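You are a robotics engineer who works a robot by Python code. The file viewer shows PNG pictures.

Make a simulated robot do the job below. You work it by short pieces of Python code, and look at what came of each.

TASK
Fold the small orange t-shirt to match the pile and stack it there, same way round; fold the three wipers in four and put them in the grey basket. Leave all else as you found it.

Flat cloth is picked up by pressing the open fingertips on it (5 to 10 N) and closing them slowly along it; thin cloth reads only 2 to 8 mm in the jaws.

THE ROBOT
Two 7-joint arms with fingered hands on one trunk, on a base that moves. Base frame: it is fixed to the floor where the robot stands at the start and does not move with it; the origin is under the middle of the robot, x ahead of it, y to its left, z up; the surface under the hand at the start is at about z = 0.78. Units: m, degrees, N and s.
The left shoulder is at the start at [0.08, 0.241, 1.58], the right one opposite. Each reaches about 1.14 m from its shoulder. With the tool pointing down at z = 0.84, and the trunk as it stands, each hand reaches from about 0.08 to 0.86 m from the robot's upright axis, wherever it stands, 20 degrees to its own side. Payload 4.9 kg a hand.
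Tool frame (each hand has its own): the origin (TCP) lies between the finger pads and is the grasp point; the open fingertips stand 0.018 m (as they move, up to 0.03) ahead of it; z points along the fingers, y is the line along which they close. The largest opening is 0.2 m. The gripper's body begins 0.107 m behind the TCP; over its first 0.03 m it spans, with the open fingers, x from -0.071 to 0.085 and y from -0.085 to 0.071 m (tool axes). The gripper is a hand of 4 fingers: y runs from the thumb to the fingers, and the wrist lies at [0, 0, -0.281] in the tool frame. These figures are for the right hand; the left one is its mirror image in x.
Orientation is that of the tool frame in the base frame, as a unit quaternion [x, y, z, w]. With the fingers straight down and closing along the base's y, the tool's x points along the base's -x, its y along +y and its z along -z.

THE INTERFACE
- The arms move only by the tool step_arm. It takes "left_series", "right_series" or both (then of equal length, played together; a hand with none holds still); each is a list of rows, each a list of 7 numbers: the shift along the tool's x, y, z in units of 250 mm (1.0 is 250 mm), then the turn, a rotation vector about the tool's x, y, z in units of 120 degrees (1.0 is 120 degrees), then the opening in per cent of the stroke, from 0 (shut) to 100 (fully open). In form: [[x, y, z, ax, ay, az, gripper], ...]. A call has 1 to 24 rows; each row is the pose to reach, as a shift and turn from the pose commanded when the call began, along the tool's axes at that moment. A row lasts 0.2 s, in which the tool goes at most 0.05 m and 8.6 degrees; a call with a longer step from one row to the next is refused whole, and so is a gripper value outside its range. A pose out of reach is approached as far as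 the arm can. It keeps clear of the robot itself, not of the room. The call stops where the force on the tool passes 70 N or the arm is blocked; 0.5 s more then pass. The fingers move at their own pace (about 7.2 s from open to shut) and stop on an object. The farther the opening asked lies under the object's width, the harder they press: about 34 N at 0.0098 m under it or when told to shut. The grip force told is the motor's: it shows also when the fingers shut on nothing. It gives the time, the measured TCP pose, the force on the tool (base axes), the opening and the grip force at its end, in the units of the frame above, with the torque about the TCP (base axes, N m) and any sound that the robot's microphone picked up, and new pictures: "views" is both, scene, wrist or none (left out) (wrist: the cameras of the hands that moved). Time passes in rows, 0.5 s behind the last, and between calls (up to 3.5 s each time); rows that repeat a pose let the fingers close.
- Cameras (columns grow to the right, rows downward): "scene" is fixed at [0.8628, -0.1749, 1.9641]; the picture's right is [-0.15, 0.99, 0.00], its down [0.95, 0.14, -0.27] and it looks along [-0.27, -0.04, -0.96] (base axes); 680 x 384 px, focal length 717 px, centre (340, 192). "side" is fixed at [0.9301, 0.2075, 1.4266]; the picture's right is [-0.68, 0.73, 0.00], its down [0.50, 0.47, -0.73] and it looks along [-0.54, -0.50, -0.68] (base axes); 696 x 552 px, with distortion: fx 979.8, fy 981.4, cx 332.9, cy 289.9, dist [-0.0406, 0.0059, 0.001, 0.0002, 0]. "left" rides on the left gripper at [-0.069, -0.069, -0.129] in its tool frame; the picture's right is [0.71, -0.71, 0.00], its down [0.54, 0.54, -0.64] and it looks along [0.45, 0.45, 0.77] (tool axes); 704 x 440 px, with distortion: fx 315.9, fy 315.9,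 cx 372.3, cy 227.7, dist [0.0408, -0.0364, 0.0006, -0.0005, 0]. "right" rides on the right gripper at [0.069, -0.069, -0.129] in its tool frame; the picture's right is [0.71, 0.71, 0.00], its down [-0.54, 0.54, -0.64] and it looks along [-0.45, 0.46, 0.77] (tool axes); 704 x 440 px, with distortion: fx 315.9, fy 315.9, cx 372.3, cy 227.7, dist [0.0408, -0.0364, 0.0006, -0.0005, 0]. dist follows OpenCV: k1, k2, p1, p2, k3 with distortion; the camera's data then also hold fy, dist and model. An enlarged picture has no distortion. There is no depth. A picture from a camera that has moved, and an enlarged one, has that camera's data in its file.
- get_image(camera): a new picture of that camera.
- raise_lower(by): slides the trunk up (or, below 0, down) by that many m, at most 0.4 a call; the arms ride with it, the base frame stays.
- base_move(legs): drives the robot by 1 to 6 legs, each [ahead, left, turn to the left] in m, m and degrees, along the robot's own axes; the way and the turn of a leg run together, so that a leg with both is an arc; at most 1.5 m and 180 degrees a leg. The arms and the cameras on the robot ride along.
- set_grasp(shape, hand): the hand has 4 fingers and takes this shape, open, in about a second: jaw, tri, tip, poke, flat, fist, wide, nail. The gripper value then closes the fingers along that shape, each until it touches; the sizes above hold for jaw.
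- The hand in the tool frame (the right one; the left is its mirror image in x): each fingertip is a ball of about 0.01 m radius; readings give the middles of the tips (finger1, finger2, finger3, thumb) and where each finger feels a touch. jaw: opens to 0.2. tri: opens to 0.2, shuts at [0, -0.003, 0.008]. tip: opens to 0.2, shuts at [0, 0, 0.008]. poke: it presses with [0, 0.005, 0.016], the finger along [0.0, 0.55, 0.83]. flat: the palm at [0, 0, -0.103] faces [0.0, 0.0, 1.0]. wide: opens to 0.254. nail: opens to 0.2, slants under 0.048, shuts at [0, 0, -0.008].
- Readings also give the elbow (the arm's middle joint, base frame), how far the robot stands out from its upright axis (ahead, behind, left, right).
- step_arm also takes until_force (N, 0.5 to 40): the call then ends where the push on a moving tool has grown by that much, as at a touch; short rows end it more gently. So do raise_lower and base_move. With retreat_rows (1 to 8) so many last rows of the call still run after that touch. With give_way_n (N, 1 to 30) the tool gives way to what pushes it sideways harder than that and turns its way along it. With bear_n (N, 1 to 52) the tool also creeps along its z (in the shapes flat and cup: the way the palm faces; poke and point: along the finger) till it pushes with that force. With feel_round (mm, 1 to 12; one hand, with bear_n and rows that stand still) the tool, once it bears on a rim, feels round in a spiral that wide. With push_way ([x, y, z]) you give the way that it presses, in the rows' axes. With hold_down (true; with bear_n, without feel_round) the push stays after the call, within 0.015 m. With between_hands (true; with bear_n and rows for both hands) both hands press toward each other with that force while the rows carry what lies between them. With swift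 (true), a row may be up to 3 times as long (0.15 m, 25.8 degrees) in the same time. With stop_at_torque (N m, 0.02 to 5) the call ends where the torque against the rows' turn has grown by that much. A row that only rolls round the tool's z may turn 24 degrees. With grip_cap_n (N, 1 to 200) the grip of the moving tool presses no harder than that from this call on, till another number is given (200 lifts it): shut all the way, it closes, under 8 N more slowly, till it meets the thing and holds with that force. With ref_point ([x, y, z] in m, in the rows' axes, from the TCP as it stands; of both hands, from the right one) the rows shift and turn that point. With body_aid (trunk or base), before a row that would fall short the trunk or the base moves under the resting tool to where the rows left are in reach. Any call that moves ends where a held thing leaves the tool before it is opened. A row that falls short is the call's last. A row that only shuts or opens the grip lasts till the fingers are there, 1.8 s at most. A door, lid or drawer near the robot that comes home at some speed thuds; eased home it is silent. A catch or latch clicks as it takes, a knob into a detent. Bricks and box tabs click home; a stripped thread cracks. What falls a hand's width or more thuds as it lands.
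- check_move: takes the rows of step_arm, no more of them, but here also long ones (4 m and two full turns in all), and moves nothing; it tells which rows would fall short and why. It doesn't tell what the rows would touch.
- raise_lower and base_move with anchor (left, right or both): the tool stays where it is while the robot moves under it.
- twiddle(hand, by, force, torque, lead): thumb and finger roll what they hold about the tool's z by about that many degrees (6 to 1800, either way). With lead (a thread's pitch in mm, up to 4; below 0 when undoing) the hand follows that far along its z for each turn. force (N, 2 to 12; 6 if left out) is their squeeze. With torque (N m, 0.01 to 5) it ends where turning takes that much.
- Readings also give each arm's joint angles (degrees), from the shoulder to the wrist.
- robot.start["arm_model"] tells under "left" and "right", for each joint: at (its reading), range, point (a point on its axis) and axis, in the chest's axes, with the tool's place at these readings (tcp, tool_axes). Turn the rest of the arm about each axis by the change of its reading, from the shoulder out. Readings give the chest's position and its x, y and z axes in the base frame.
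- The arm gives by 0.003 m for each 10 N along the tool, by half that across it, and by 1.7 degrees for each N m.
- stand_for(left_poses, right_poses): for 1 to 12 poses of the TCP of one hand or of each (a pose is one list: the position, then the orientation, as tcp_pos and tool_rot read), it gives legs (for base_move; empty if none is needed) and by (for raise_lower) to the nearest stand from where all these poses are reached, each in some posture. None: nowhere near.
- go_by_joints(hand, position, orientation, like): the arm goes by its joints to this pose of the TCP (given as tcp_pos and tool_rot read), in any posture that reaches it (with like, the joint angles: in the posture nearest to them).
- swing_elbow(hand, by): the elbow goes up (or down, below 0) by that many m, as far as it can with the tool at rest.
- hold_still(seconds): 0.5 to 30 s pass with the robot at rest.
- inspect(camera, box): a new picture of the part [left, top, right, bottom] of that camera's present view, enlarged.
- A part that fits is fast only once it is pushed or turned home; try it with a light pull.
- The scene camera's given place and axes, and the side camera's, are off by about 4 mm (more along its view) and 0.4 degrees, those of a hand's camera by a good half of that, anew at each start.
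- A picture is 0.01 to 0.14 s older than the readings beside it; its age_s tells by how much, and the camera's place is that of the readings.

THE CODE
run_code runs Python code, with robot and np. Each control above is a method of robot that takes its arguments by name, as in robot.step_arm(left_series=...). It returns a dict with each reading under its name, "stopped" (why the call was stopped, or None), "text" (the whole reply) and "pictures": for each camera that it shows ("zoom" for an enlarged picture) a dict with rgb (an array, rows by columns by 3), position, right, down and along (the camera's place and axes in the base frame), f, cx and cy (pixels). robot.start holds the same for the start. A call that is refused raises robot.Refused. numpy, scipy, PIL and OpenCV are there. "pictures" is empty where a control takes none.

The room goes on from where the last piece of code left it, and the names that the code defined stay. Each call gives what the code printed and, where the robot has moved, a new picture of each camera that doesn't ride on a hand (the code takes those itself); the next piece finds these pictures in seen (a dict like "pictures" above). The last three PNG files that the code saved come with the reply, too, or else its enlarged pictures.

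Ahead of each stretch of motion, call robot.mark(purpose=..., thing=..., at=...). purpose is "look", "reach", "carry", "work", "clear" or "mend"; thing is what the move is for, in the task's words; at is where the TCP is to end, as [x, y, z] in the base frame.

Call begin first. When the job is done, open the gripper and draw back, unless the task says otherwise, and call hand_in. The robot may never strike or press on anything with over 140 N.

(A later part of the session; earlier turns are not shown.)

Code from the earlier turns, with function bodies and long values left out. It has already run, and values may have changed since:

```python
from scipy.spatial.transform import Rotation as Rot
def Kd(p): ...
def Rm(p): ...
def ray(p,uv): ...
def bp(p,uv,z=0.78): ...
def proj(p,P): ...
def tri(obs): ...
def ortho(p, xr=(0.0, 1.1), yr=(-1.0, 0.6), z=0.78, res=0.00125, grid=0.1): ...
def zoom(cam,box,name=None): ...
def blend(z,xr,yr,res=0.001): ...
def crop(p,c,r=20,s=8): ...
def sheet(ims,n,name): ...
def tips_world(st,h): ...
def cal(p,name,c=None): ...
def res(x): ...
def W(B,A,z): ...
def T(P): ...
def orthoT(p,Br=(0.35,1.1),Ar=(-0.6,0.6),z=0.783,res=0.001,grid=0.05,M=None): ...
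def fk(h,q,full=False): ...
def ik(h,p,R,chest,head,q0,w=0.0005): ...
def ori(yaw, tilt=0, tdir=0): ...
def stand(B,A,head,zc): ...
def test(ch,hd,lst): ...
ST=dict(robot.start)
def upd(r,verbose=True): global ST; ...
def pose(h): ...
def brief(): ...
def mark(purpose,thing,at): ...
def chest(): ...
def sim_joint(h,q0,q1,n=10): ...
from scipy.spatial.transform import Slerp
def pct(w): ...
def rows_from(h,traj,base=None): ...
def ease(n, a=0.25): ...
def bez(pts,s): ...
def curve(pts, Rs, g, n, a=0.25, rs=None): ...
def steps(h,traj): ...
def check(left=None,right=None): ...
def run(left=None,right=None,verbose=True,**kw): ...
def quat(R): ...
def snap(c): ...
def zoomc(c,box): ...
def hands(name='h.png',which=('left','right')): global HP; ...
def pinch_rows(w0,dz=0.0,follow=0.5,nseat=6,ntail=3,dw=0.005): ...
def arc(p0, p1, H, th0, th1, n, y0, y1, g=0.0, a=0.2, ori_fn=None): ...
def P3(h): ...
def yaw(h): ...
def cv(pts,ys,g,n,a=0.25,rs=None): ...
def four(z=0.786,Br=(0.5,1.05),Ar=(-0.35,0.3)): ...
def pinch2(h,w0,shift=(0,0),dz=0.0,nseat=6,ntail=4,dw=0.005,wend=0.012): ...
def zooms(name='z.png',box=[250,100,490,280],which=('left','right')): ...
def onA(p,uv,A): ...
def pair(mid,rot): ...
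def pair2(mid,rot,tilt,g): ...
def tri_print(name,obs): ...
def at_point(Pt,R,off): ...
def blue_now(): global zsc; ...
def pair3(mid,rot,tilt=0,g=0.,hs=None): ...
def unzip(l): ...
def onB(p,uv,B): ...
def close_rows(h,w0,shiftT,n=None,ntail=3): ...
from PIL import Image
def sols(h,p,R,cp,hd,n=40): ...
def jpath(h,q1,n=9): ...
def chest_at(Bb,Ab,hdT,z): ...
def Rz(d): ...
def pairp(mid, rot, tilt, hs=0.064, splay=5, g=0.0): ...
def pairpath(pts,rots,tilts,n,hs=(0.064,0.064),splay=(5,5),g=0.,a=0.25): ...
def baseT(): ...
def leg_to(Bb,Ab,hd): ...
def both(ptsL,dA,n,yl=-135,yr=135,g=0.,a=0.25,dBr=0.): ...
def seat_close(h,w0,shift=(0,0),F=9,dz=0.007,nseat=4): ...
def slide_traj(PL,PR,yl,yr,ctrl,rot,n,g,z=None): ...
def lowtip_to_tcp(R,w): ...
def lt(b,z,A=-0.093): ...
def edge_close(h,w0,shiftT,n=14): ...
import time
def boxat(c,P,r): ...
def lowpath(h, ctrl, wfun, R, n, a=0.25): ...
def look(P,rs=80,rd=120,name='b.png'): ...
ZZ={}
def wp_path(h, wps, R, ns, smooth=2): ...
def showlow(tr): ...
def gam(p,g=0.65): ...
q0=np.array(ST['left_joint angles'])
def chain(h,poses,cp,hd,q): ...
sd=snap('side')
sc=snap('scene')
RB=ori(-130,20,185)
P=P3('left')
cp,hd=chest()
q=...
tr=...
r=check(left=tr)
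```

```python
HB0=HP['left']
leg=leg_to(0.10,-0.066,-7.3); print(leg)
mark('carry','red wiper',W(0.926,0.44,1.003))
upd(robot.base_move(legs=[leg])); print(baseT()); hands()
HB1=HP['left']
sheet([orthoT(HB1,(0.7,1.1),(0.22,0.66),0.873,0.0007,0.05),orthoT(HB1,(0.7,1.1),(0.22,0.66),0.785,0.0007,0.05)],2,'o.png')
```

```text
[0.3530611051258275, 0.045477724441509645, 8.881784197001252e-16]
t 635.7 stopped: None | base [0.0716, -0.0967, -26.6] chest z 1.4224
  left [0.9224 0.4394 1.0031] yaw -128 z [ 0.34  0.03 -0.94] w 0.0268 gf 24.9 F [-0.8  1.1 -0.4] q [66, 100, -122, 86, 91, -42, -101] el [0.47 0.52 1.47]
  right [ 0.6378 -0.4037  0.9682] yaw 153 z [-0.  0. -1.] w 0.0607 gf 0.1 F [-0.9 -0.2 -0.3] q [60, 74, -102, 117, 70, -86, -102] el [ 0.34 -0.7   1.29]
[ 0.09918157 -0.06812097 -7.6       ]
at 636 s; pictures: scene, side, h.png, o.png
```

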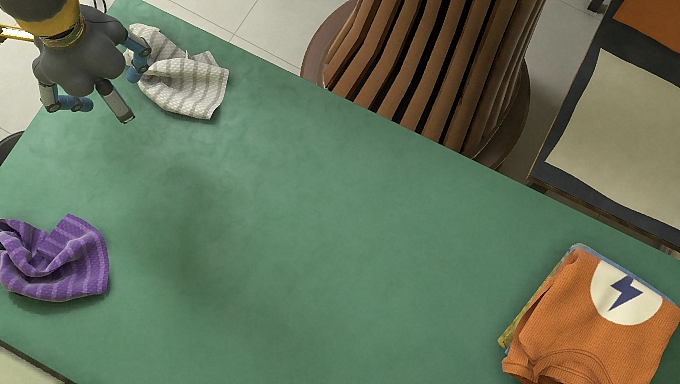

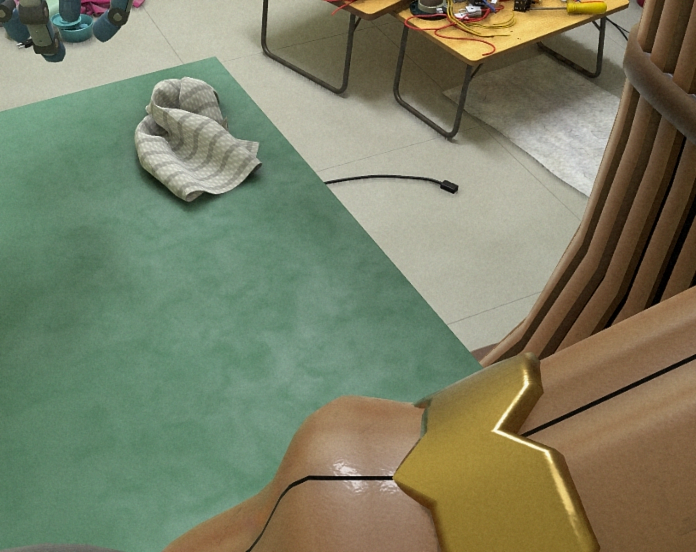

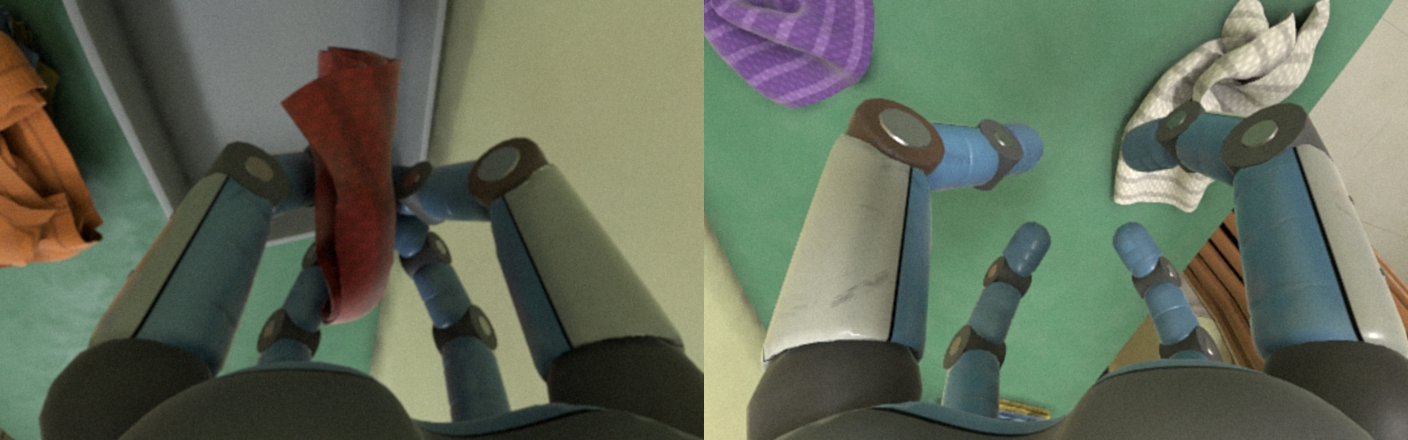

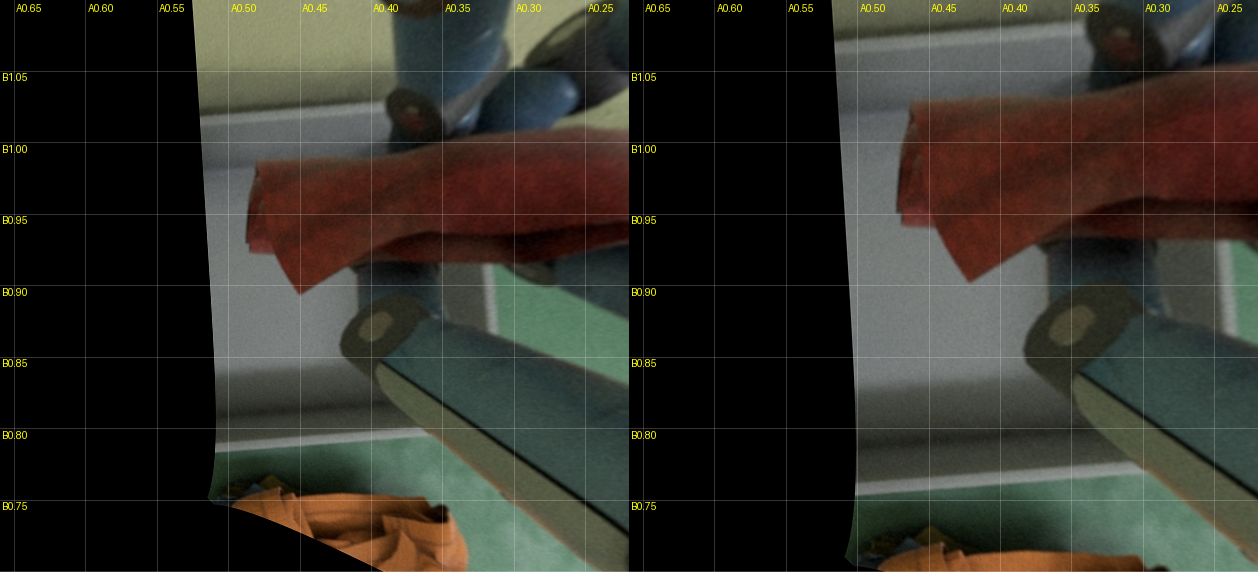

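```python
P=P3('left')
t1=cv([P,(0.95,0.438,0.96),(0.985,0.437,0.905),(0.975,0.436,0.866)],[pose('left')[1],RB],0.,8,a=0.0)
t2=cv([(0.975,0.436,0.866),(0.955,0.435,0.85),(0.925,0.432,0.838),(0.918,0.431,0.813)],[RB,RB],0.,9,a=0.0)
tr=cv([P,(0.95,0.438,0.96)],[pose('left')[1],RB],0.,1)[:0]+t1+t2
# ease by resampling
def resample(h,tr,n,a=0.25):
    p0,R0=pose(h); Ps=np.array([p0]+[t[0] for t in tr]); Rs=Rot.from_matrix(np.array([R0]+[t[1] for t in tr])); G=np.array([tr[0][2]]+[t[2] for t in tr]); u=np.linspace(0,1,len(Ps)); sl=Slerp(u,Rs)
    return [(np.array([np.interp(min(s,1),u,Ps[:,i]) for i in range(3)]),sl(min(s,1)).as_matrix(),float(np.interp(min(s,1),u,G))) for s in ease(n,a)]
tr=resample('left',tr,18)
for p,Q,g in tr: print(T(p).round(3))
r=check(left=tr)
if 'every row' in r['text']:
    mark('carry','red wiper',tr[-1][0]); run(left=tr); hands(which=('left',))
```

```text
[0.925 0.439 0.998]
[0.931 0.439 0.99 ]
[0.939 0.439 0.977]
[0.949 0.438 0.959]
[0.959 0.438 0.94 ]
[0.968 0.437 0.92 ]
[0.974 0.437 0.9  ]
[0.976 0.436 0.878]
[0.971 0.436 0.863]
[0.963 0.435 0.857]
[0.955 0.435 0.852]
[0.946 0.434 0.846]
[0.938 0.433 0.84 ]
[0.931 0.432 0.833]
[0.925 0.432 0.826]
[0.921 0.431 0.82 ]
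[0.919 0.431 0.815]
[0.918 0.431 0.813]
left max step (np.float64(0.0217), np.float64(0.0))
every row is in reach
left fingertips at the last pose, as now bent (base frame): [[1.003, 0.121, 0.807], [0.999, 0.1, 0.807], [1.017, 0.102, 0.815], [1.021, 0.116, 0.814]]
t 639.9 stopped: None | base [0.0716, -0.0966, -26.6] chest z 1.423
  left [0.9184 0.4311 0.8137] yaw -128 z [ 0.34  0.03 -0.94] w 0.0268 gf 24.9 F [ 1.1 -0.4  1.7] q [63, 79, -123, 72, 76, -37, -101] el [0.49 0.5  1.32]
  right [ 0.6376 -0.4038  0.9684] yaw 153 z [ 0.  0. -1.] w 0.0607 gf 0.0 F [-1.3 -0.2 -1.1] q [60, 74, -102, 117, 70, -86, -102] el [ 0.34 -0.7   1.29]
at 640 s; pictures: scene, side, h.png
```

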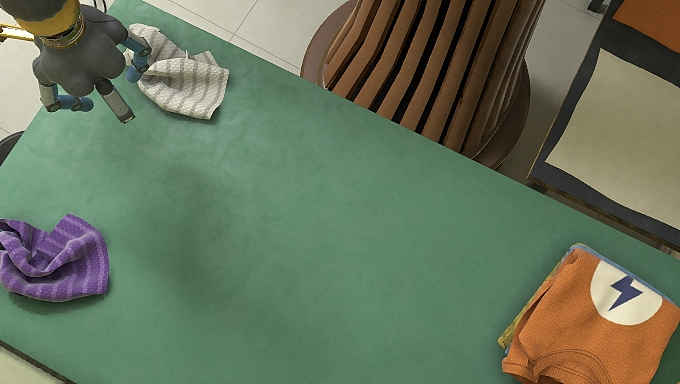

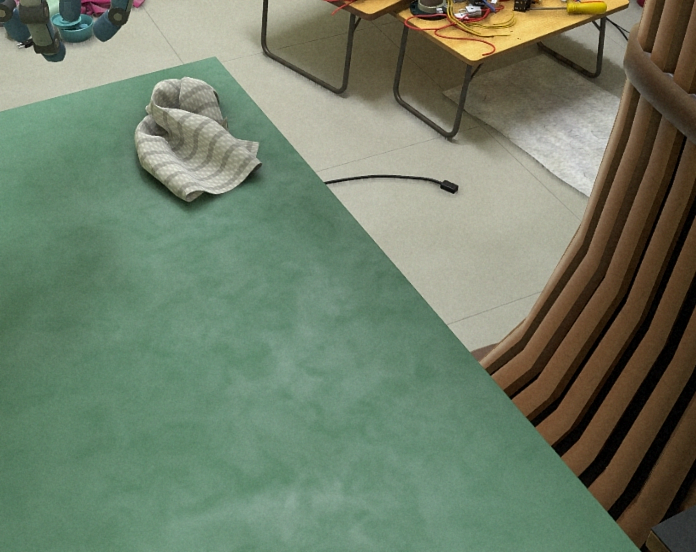

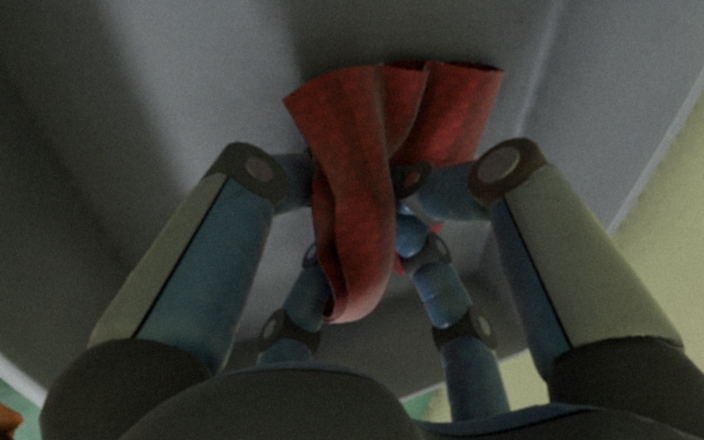

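```python
HB2=HP['left']
gam(HB2,0.55).resize((1408,880),Image.BICUBIC).save('a.png')
print(T(HB2['position']))
for uv in [(503,70),(430,62),(380,64),(478,160),(440,230),(560,0),(515,130),(490,225)]:
    print(uv,[T(bp(HB2,uv,z)).round(3) for z in (0.785,0.792)])
```

```text
[0.8656027  0.52283429 0.9334005 ]
(503, 70) [array([0.997, 0.489, 0.785]), array([0.991, 0.49 , 0.792])]
(430, 62) [array([0.952, 0.492, 0.785]), array([0.948, 0.493, 0.792])]
(380, 64) [array([0.926, 0.491, 0.785]), array([0.923, 0.492, 0.792])]
(478, 160) [array([0.999, 0.436, 0.785]), array([0.993, 0.44 , 0.792])]
(440, 230) [array([0.985, 0.381, 0.785]), array([0.98 , 0.388, 0.792])]
(560, 0) [array([1.018, 0.52 , 0.785]), array([1.011, 0.521, 0.792])]
(515, 130) [array([1.02 , 0.454, 0.785]), array([1.013, 0.458, 0.792])]
(490, 225) [array([1.031, 0.377, 0.785]), array([1.024, 0.384, 0.792])]
at 640 s; pictures: a.png
```

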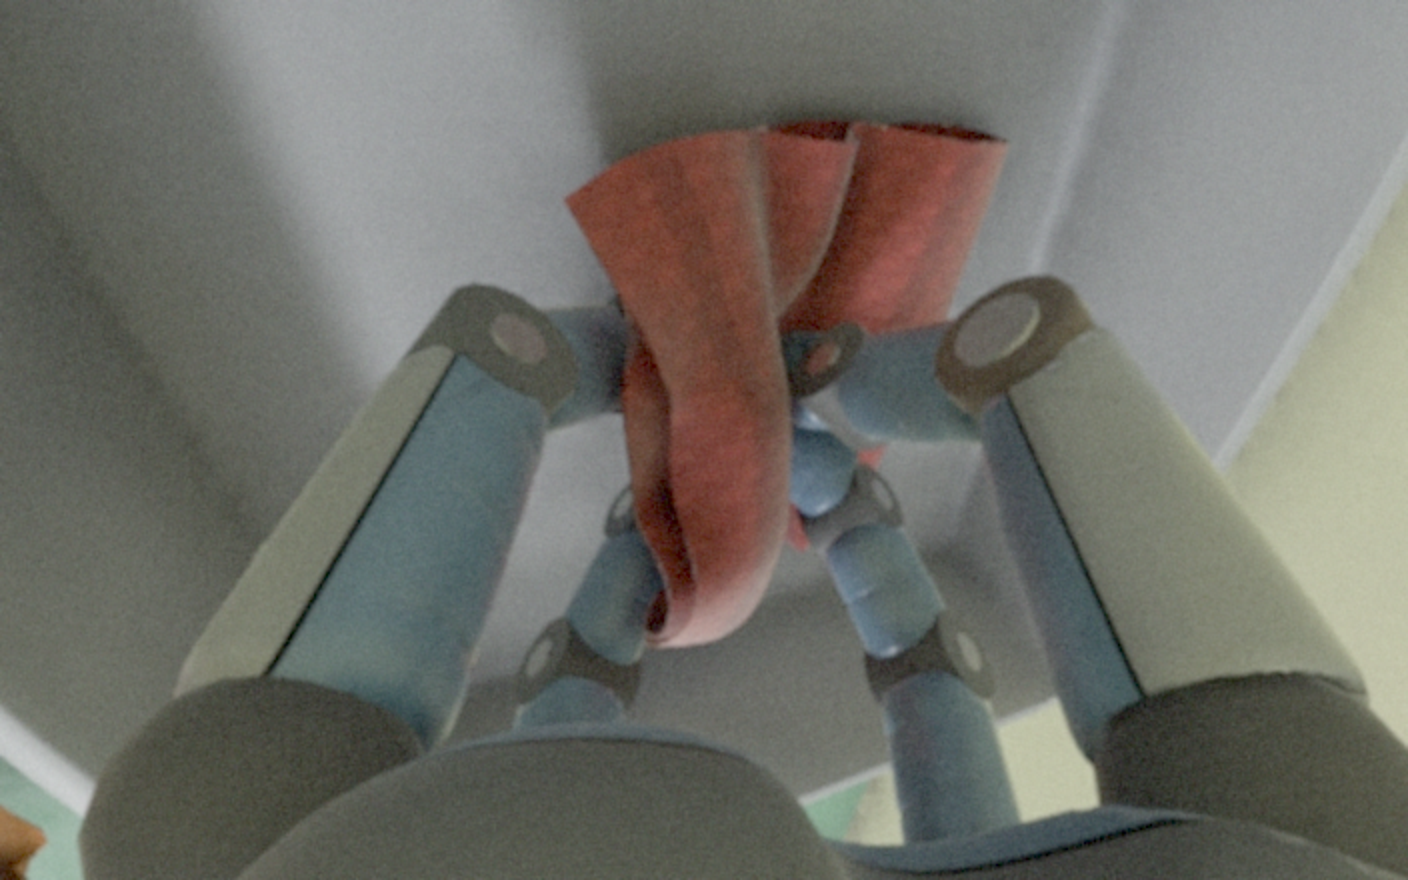

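```python
P=P3('left'); RV=ori(-130,0,185)
def keyed(h,keys,ns,smooth=1):
    # keys: (B,A,z,R,w); linear between keys, smoothed
    p0,R0=pose(h); X=[np.r_[T(p0),keys[0][4] if len(keys)==len(ns)+1 else ST[h+'_gripper_width']]]; ks=keys[-len(ns):]; Rk=[R0]+[k[3] for k in ks]; U=[0.]
    prev=X[0]
    for i,(k,n) in enumerate(zip(ks,ns)):
        b=np.array([k[0],k[1],k[2],k[4]],float)
        for j in range(1,n+1): X.append(prev+(b-prev)*j/n); U.append(i+j/n)
        prev=b
    X=np.c_[np.array(X),U]
    for _ in range(smooth):
        Y=X.copy(); Y[1:-1]=0.25*X[:-2]+0.5*X[1:-1]+0.25*X[2:]; X=Y
    sl=Slerp(np.arange(len(Rk)),Rot.from_matrix(np.array(Rk)))
    return [(W(*x[:3]),sl(min(x[4],len(Rk)-1)).as_matrix(),pct(x[3])) for x in X[1:]]
tr=keyed('left',[(0.910,0.431,0.814,ori(-130,15,185),0.048),(0.893,0.430,0.819,RV,0.108),(0.884,0.430,0.846,RV,0.11),(0.866,0.429,0.885,RV,0.11),(0.845,0.428,0.97,ori(-130,5,185),0.11)],[4,11,2,2,4])
r=check(left=tr)
if 'every row' in r['text']:
    mark('clear','red wiper',tr[-1][0]); run(left=tr); hands(which=('left',)); HB3=HP['left']
    sheet([orthoT(HB3,(0.74,1.08),(0.26,0.6),0.79,0.0005,0.05)],1,'o.png')
```

```text
left max step (np.float64(0.0219), np.float64(1.6))
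every row is in reach
left fingertips at the last pose, as now bent (base frame): [[0.93, 0.142, 0.966], [0.927, 0.121, 0.965], [0.947, 0.122, 0.968], [0.95, 0.136, 0.968]]
t 645.0 stopped: None | base [0.0715, -0.0966, -26.6] chest z 1.422
  left [0.8444 0.4277 0.9703] yaw -130 z [ 0.09  0.01 -1.  ] w 0.1087 gf 0.1 F [ 0.3  1.  -1.6] q [69, 94, -117, 87, 93, -58, -106] el [0.46 0.53 1.44]
  right [ 0.6373 -0.4037  0.9684] yaw 153 z [ 0.  0. -1.] w 0.0607 gf 0.1 F [-0.  -0.9 -0.5] q [60, 74, -102, 117, 70, -86, -102] el [ 0.34 -0.7   1.29]
at 645 s; pictures: scene, side, h.png, o.png
```

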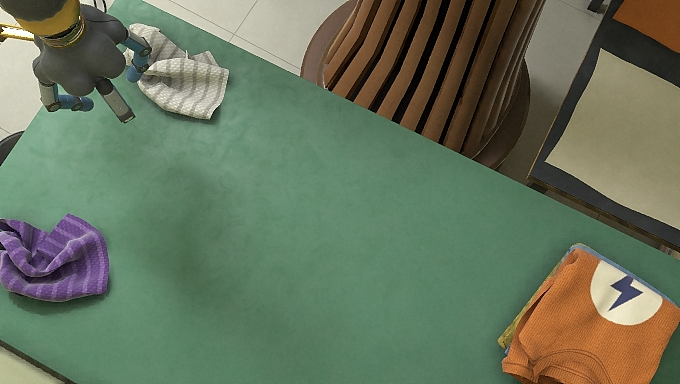

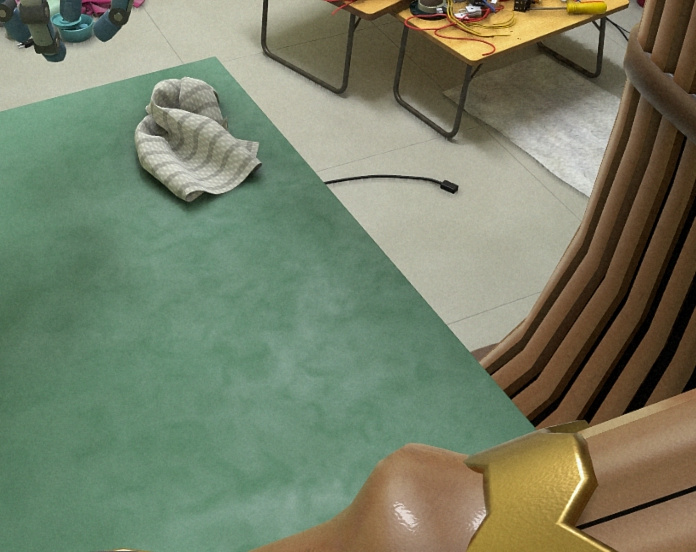

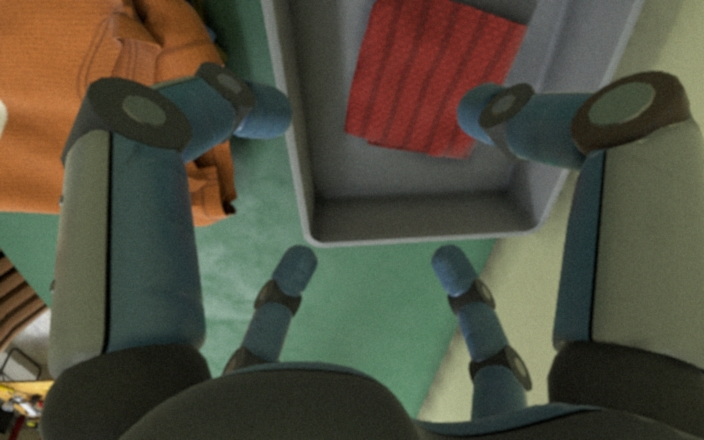

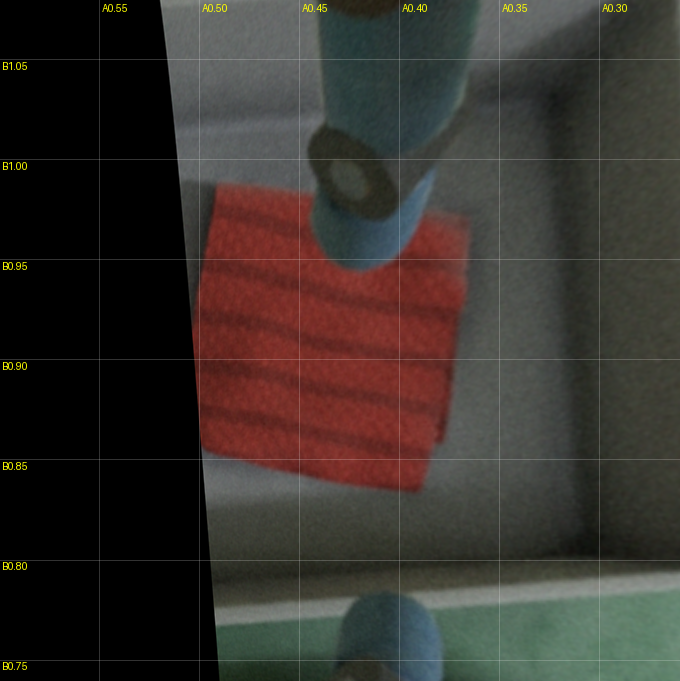

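```python
look((0.52,-0.39,0.80),70,100,'b.png')
zr=zoomc('right',[390,0,650,230])
sheet([Image.fromarray(zr['rgb']),orthoT(ZZ['scene'],(0.42,0.64),(-0.52,-0.26),0.79,0.0004,0.02)],2,'a.png')
print(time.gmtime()[3:5])
```

```text
(4, 10)
at 645 s; pictures: b.png, a.png
```

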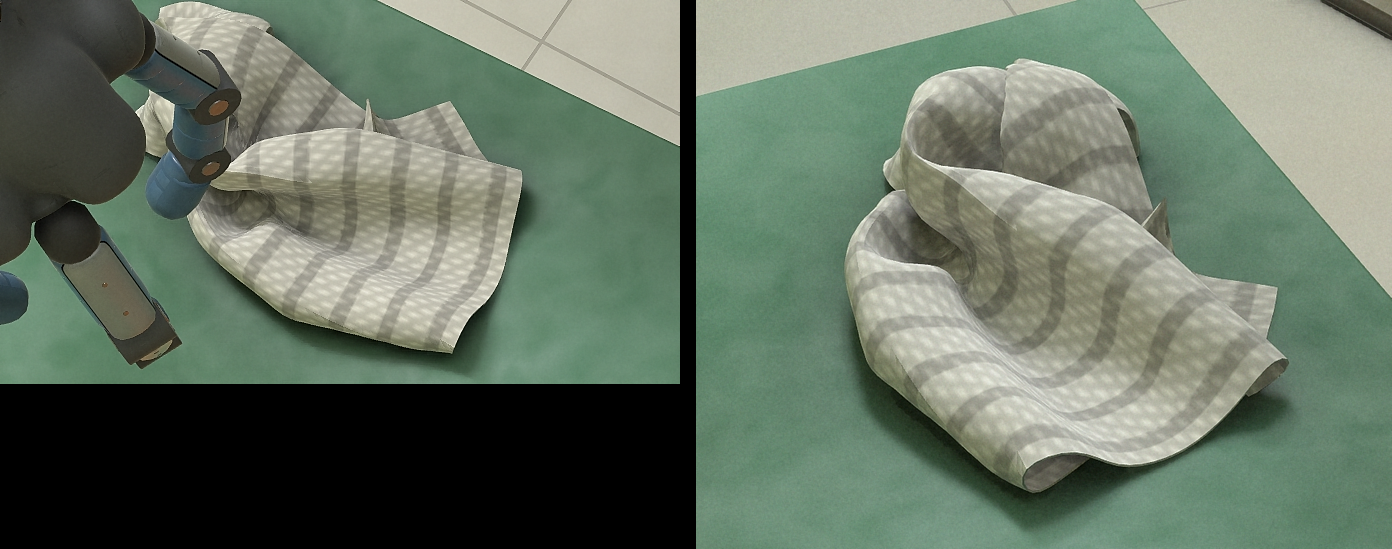

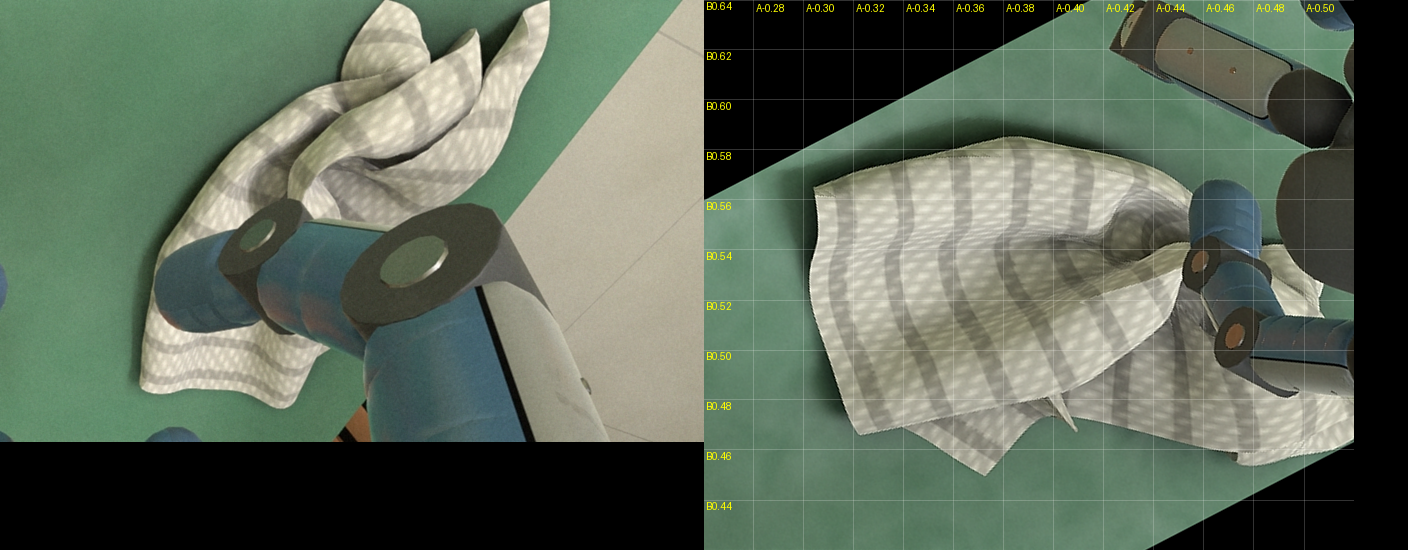

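```python
zs=ZZ['side']; zc=ZZ['scene']
for nm,uv in [('C1',(1277,288)),('e',(1266,340)),('Z',(1250,395)),('farbot',(1035,492)),('under',(1090,460)),('mid',(1135,466))]:
    print(nm,T(bp(zs,(uv[0]-696,uv[1]),0.782)).round(3))
for nm,a,b in [('near roll',(1287,362),(521,172)),('far roll',(1024,468),(453,352)),('mid',(1160,462),(500,283)),('spike',(1164,200),(368,100))]:
    X,e=tri([(zs,(a[0]-696,a[1])),(zc,b)]); print(nm,T(X).round(3),e)
z3=zoomc('side',[165,140,285,220]); gam(z3,0.9).resize((1392,int(z3['rgb'].shape[0]*2))).save('a.png')
```

```text
C1 [ 0.446 -0.375  0.782]
e [ 0.462 -0.349  0.782]
Z [ 0.479 -0.324  0.782]
farbot [ 0.559 -0.309  0.782]
under [ 0.537 -0.316  0.782]
mid [ 0.526 -0.307  0.782]
near roll [ 0.468 -0.32   0.793] [array([-1.6,  0.6]), array([ 0.7, -0.9])]
far roll [ 0.565 -0.3    0.799] [array([-4.1,  1.6]), array([ 1.6, -2.3])]
mid [ 0.52  -0.304  0.783] [array([-2.6,  1. ]), array([ 1. , -1.4])]
spike [ 0.475 -0.399  0.811] [array([-1.6,  0.6]), array([ 0.7, -0.9])]
at 645 s; pictures: a.png
```

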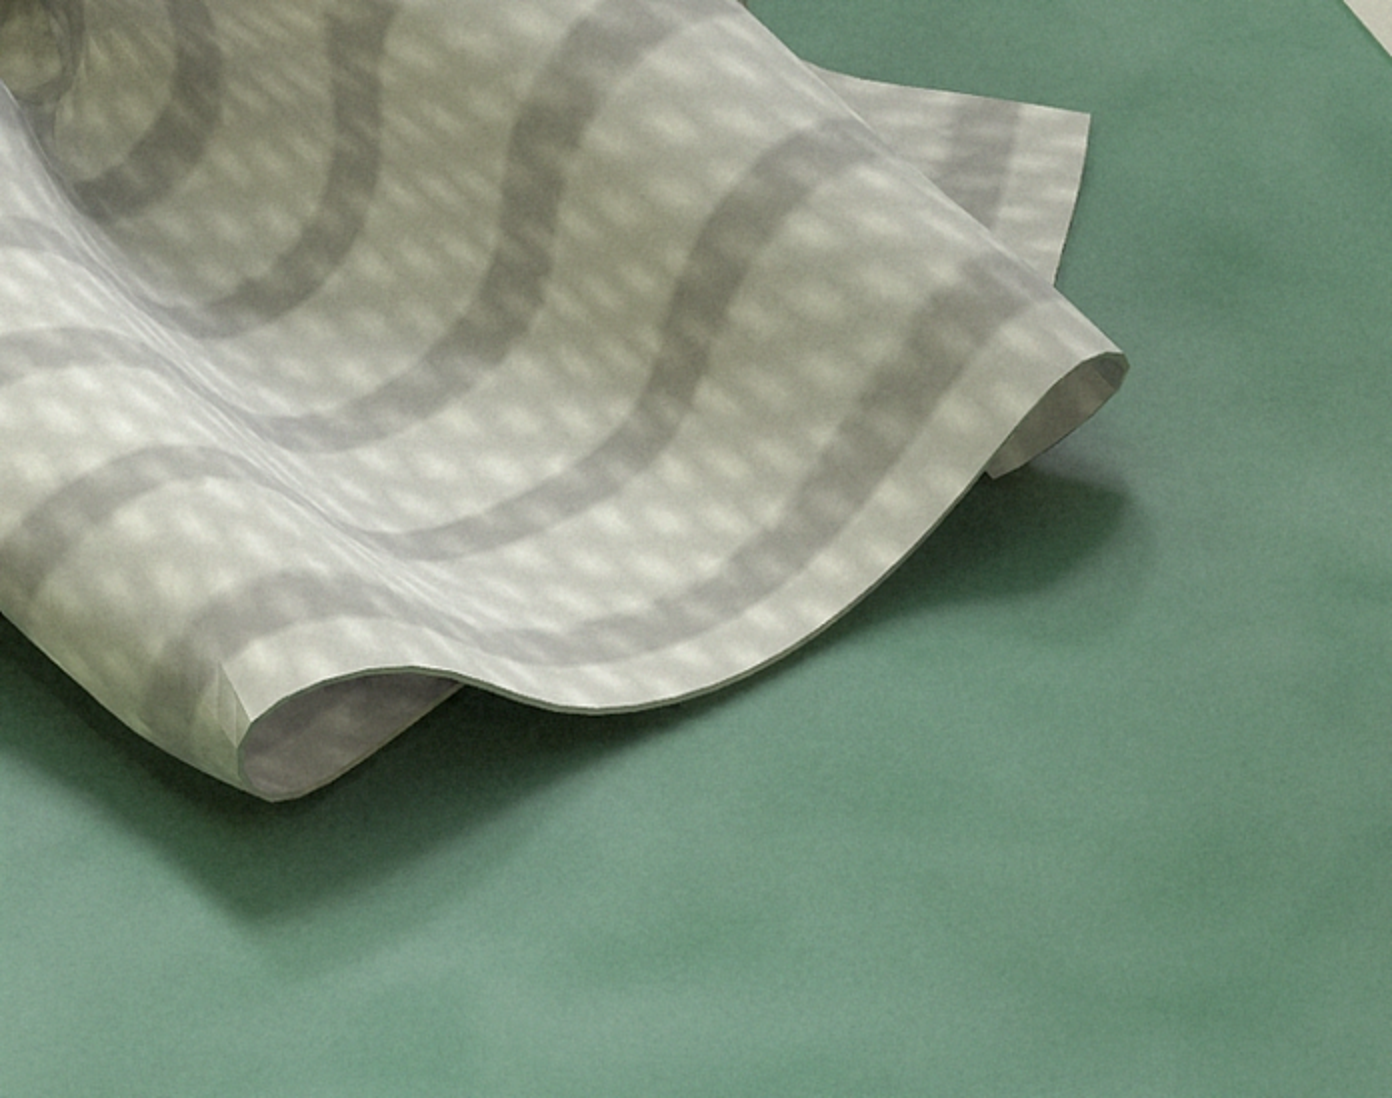

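```python
PR=P3('right'); PL=P3('left')
tgt=(0.572,-0.342,0.806)
trR=cv([PR,(0.59,-0.355,0.93),(0.572,-0.342,0.88),tgt],[pose('right')[1],ori(147)],pct(0.06),14)
trL=cv([PL,(0.72,0.33,0.99),(0.57,0.19,0.96)],[pose('left')[1],ori(-135)],lambda s:pct(0.11-0.05*s),14)
r=check(left=trL,right=trR)
if 'every row' in r['text']:
    mark('reach','white wiper',trR[-1][0]); run(left=trL,right=trR); hands(); look((0.54,-0.36,0.80),70,100,'b.png')
```

```text
left max step (np.float64(0.0318), np.float64(0.6))
right max step (np.float64(0.0171), np.float64(0.5))
every row is in reach
left fingertips at the last pose, as now bent (base frame): [[0.573, 0.05, 0.952], [0.544, -0.036, 0.951], [0.63, -0.065, 0.951], [0.659, 0.021, 0.951]]
right fingertips at the last pose, as now bent (base frame): [[0.399, -0.535, 0.797], [0.405, -0.479, 0.798], [0.461, -0.486, 0.798], [0.454, -0.542, 0.797]]
t 649.0 stopped: None | base [0.0716, -0.0966, -26.6] chest z 1.4216
  left [0.571  0.1887 0.9601] yaw -135 z [-0.  0. -1.] w 0.0587 gf 0.0 F [1.7 0.8 0.4] q [68, 96, -124, 136, 68, -63, -56] el [0.46 0.53 1.45]
  right [ 0.5727 -0.3433  0.8053] yaw 147 z [-0.  0. -1.] w 0.0607 gf 0.1 F [-0.9 -0.3 -0.5] q [60, 62, -118, 114, 52, -79, -90] el [ 0.32 -0.66  1.19]
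at 649 s; pictures: scene, side, h.png, b.png
```

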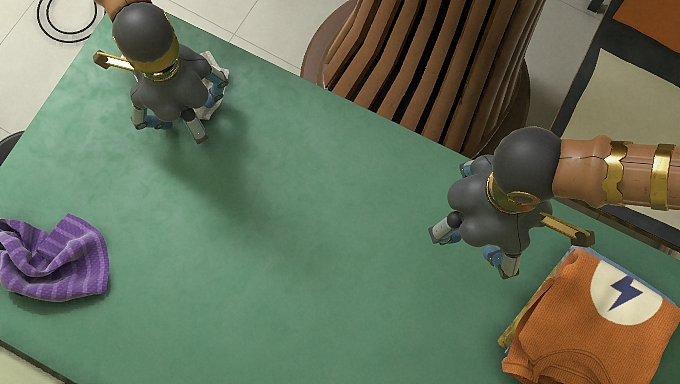

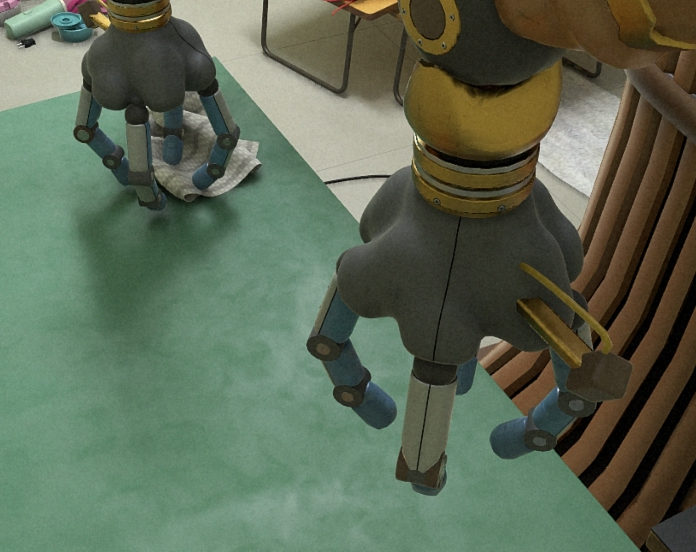

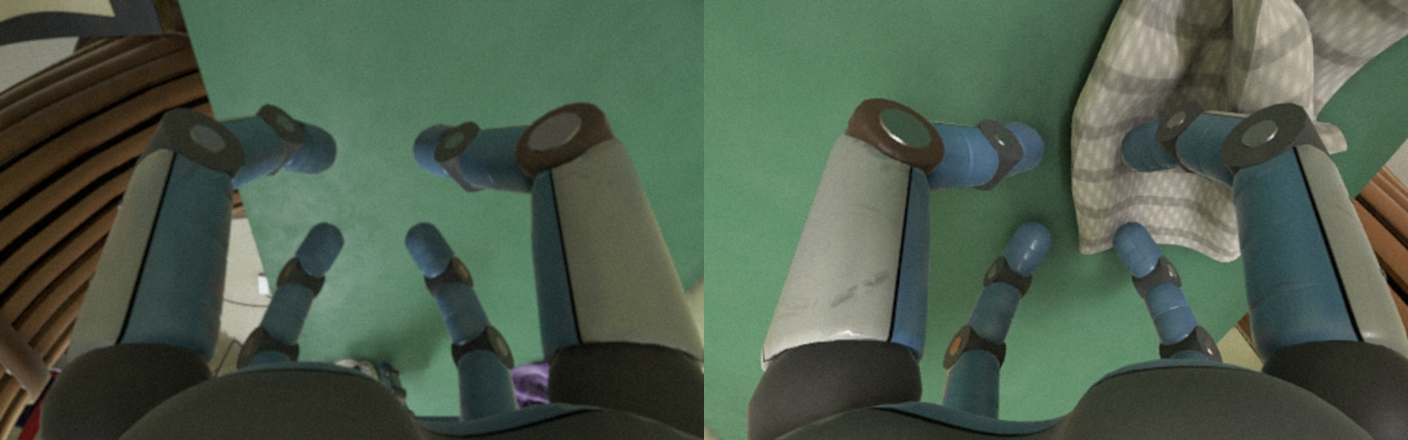

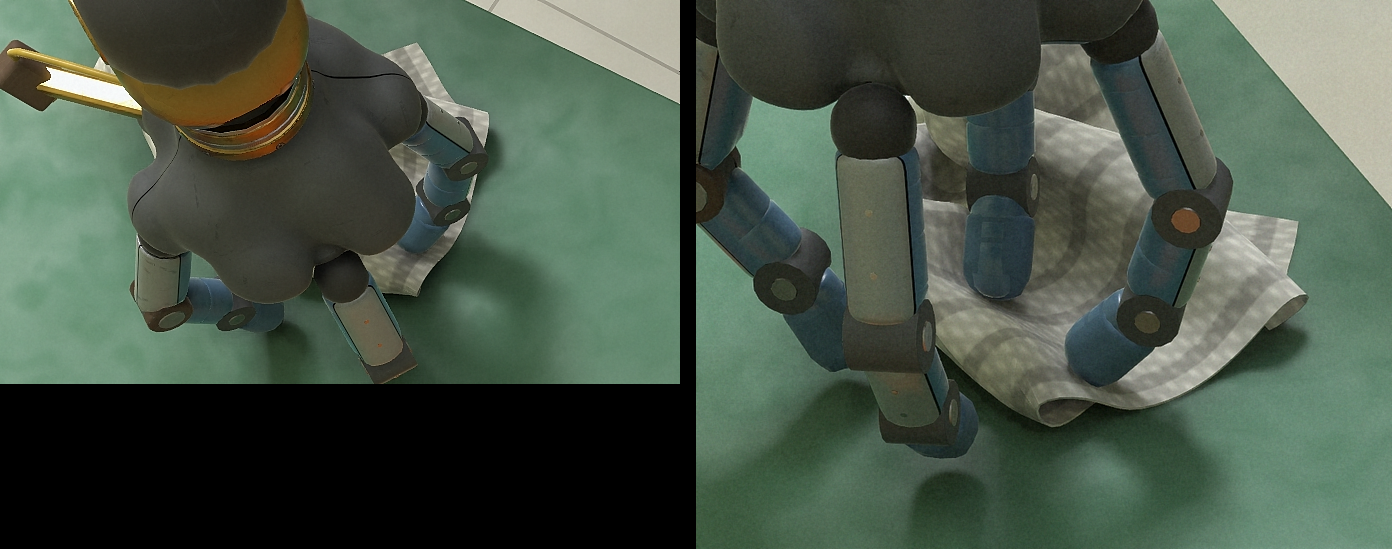

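```python
mark('reach','white wiper',W(0.56,-0.345,0.798))
ok=seat_close('right',0.06,shift=(-0.012,-0.002),F=8)
hands(); look((0.54,-0.36,0.80),70,100,'b.png')
```

```text
seat [ 0.5726 -0.3428  0.7995] [-2.0, 0.1, 11.0]
None 0.0329 25.1
t 653.1 stopped: None | base [0.0716, -0.0966, -26.6] chest z 1.4217
  left [0.5709 0.189  0.9601] yaw -135 z [ 0.  0. -1.] w 0.0587 gf 0.2 F [-0.2  0.5  0.8] q [68, 96, -124, 136, 68, -63, -56] el [0.46 0.53 1.45]
  right [ 0.5616 -0.3452  0.7938] yaw 147 z [-0.  0. -1.] w 0.0329 gf 25.1 F [1.5 0.1 8. ] q [62, 61, -120, 114, 51, -78, -90] el [ 0.32 -0.66  1.19]
at 653 s; pictures: scene, side, h.png, b.png
```

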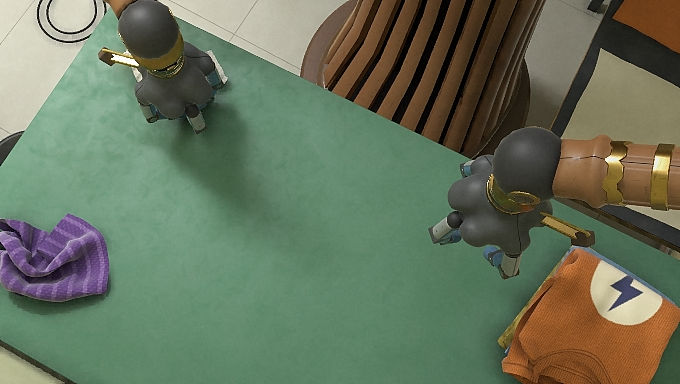

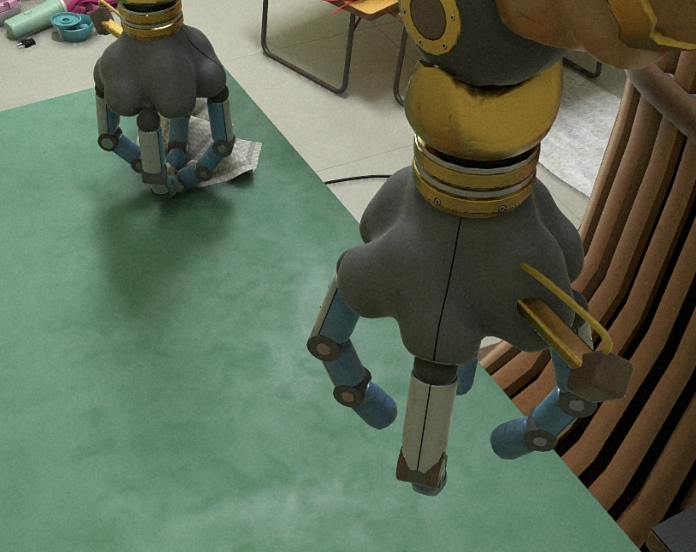

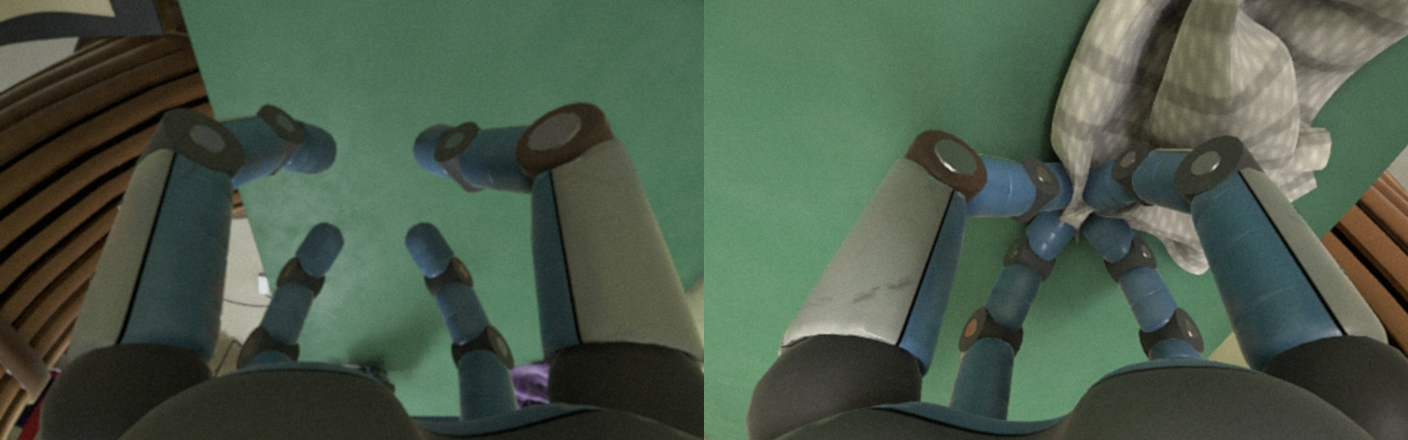

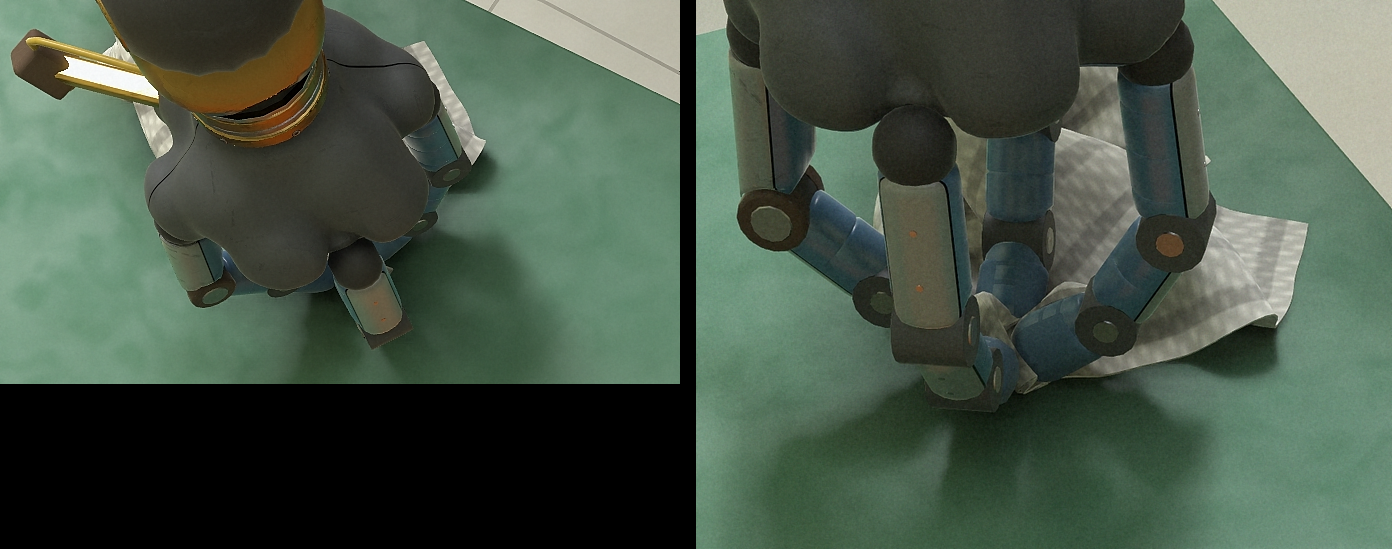

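```python
PR=P3('right')
trR=cv([PR,(0.562,-0.345,0.92),(0.575,-0.32,1.02),(0.60,-0.26,1.055)],[pose('right')[1],ori(140)],0.,13)
r=check(right=trR)
if 'every row' in r['text']:
    mark('work','white wiper',trR[-1][0]); run(right=trR); hands(); look((0.57,-0.30,0.90),110,150,'b.png')
```

```text
right max step (np.float64(0.0271), np.float64(0.6))
every row is in reach
right fingertips at the last pose, as now bent (base frame): [[0.47, -0.448, 1.051], [0.474, -0.429, 1.051], [0.493, -0.435, 1.05], [0.489, -0.453, 1.05]]
t 656.6 stopped: None | base [0.0716, -0.0966, -26.6] chest z 1.4216
  left [0.5711 0.189  0.96  ] yaw -135 z [-0.  0. -1.] w 0.0587 gf 0.0 F [-0.4  0.4  0.6] q [68, 96, -124, 136, 68, -63, -56] el [0.46 0.53 1.45]
  right [ 0.5979 -0.2595  1.0512] yaw 140 z [-0. -0. -1.] w 0.026 gf 25.1 F [-0.7 -0.8 -0.3] q [46, 72, -92, 127, 74, -99, -68] el [ 0.43 -0.64  1.28]
at 659 s; pictures: scene, side, h.png, b.png
```

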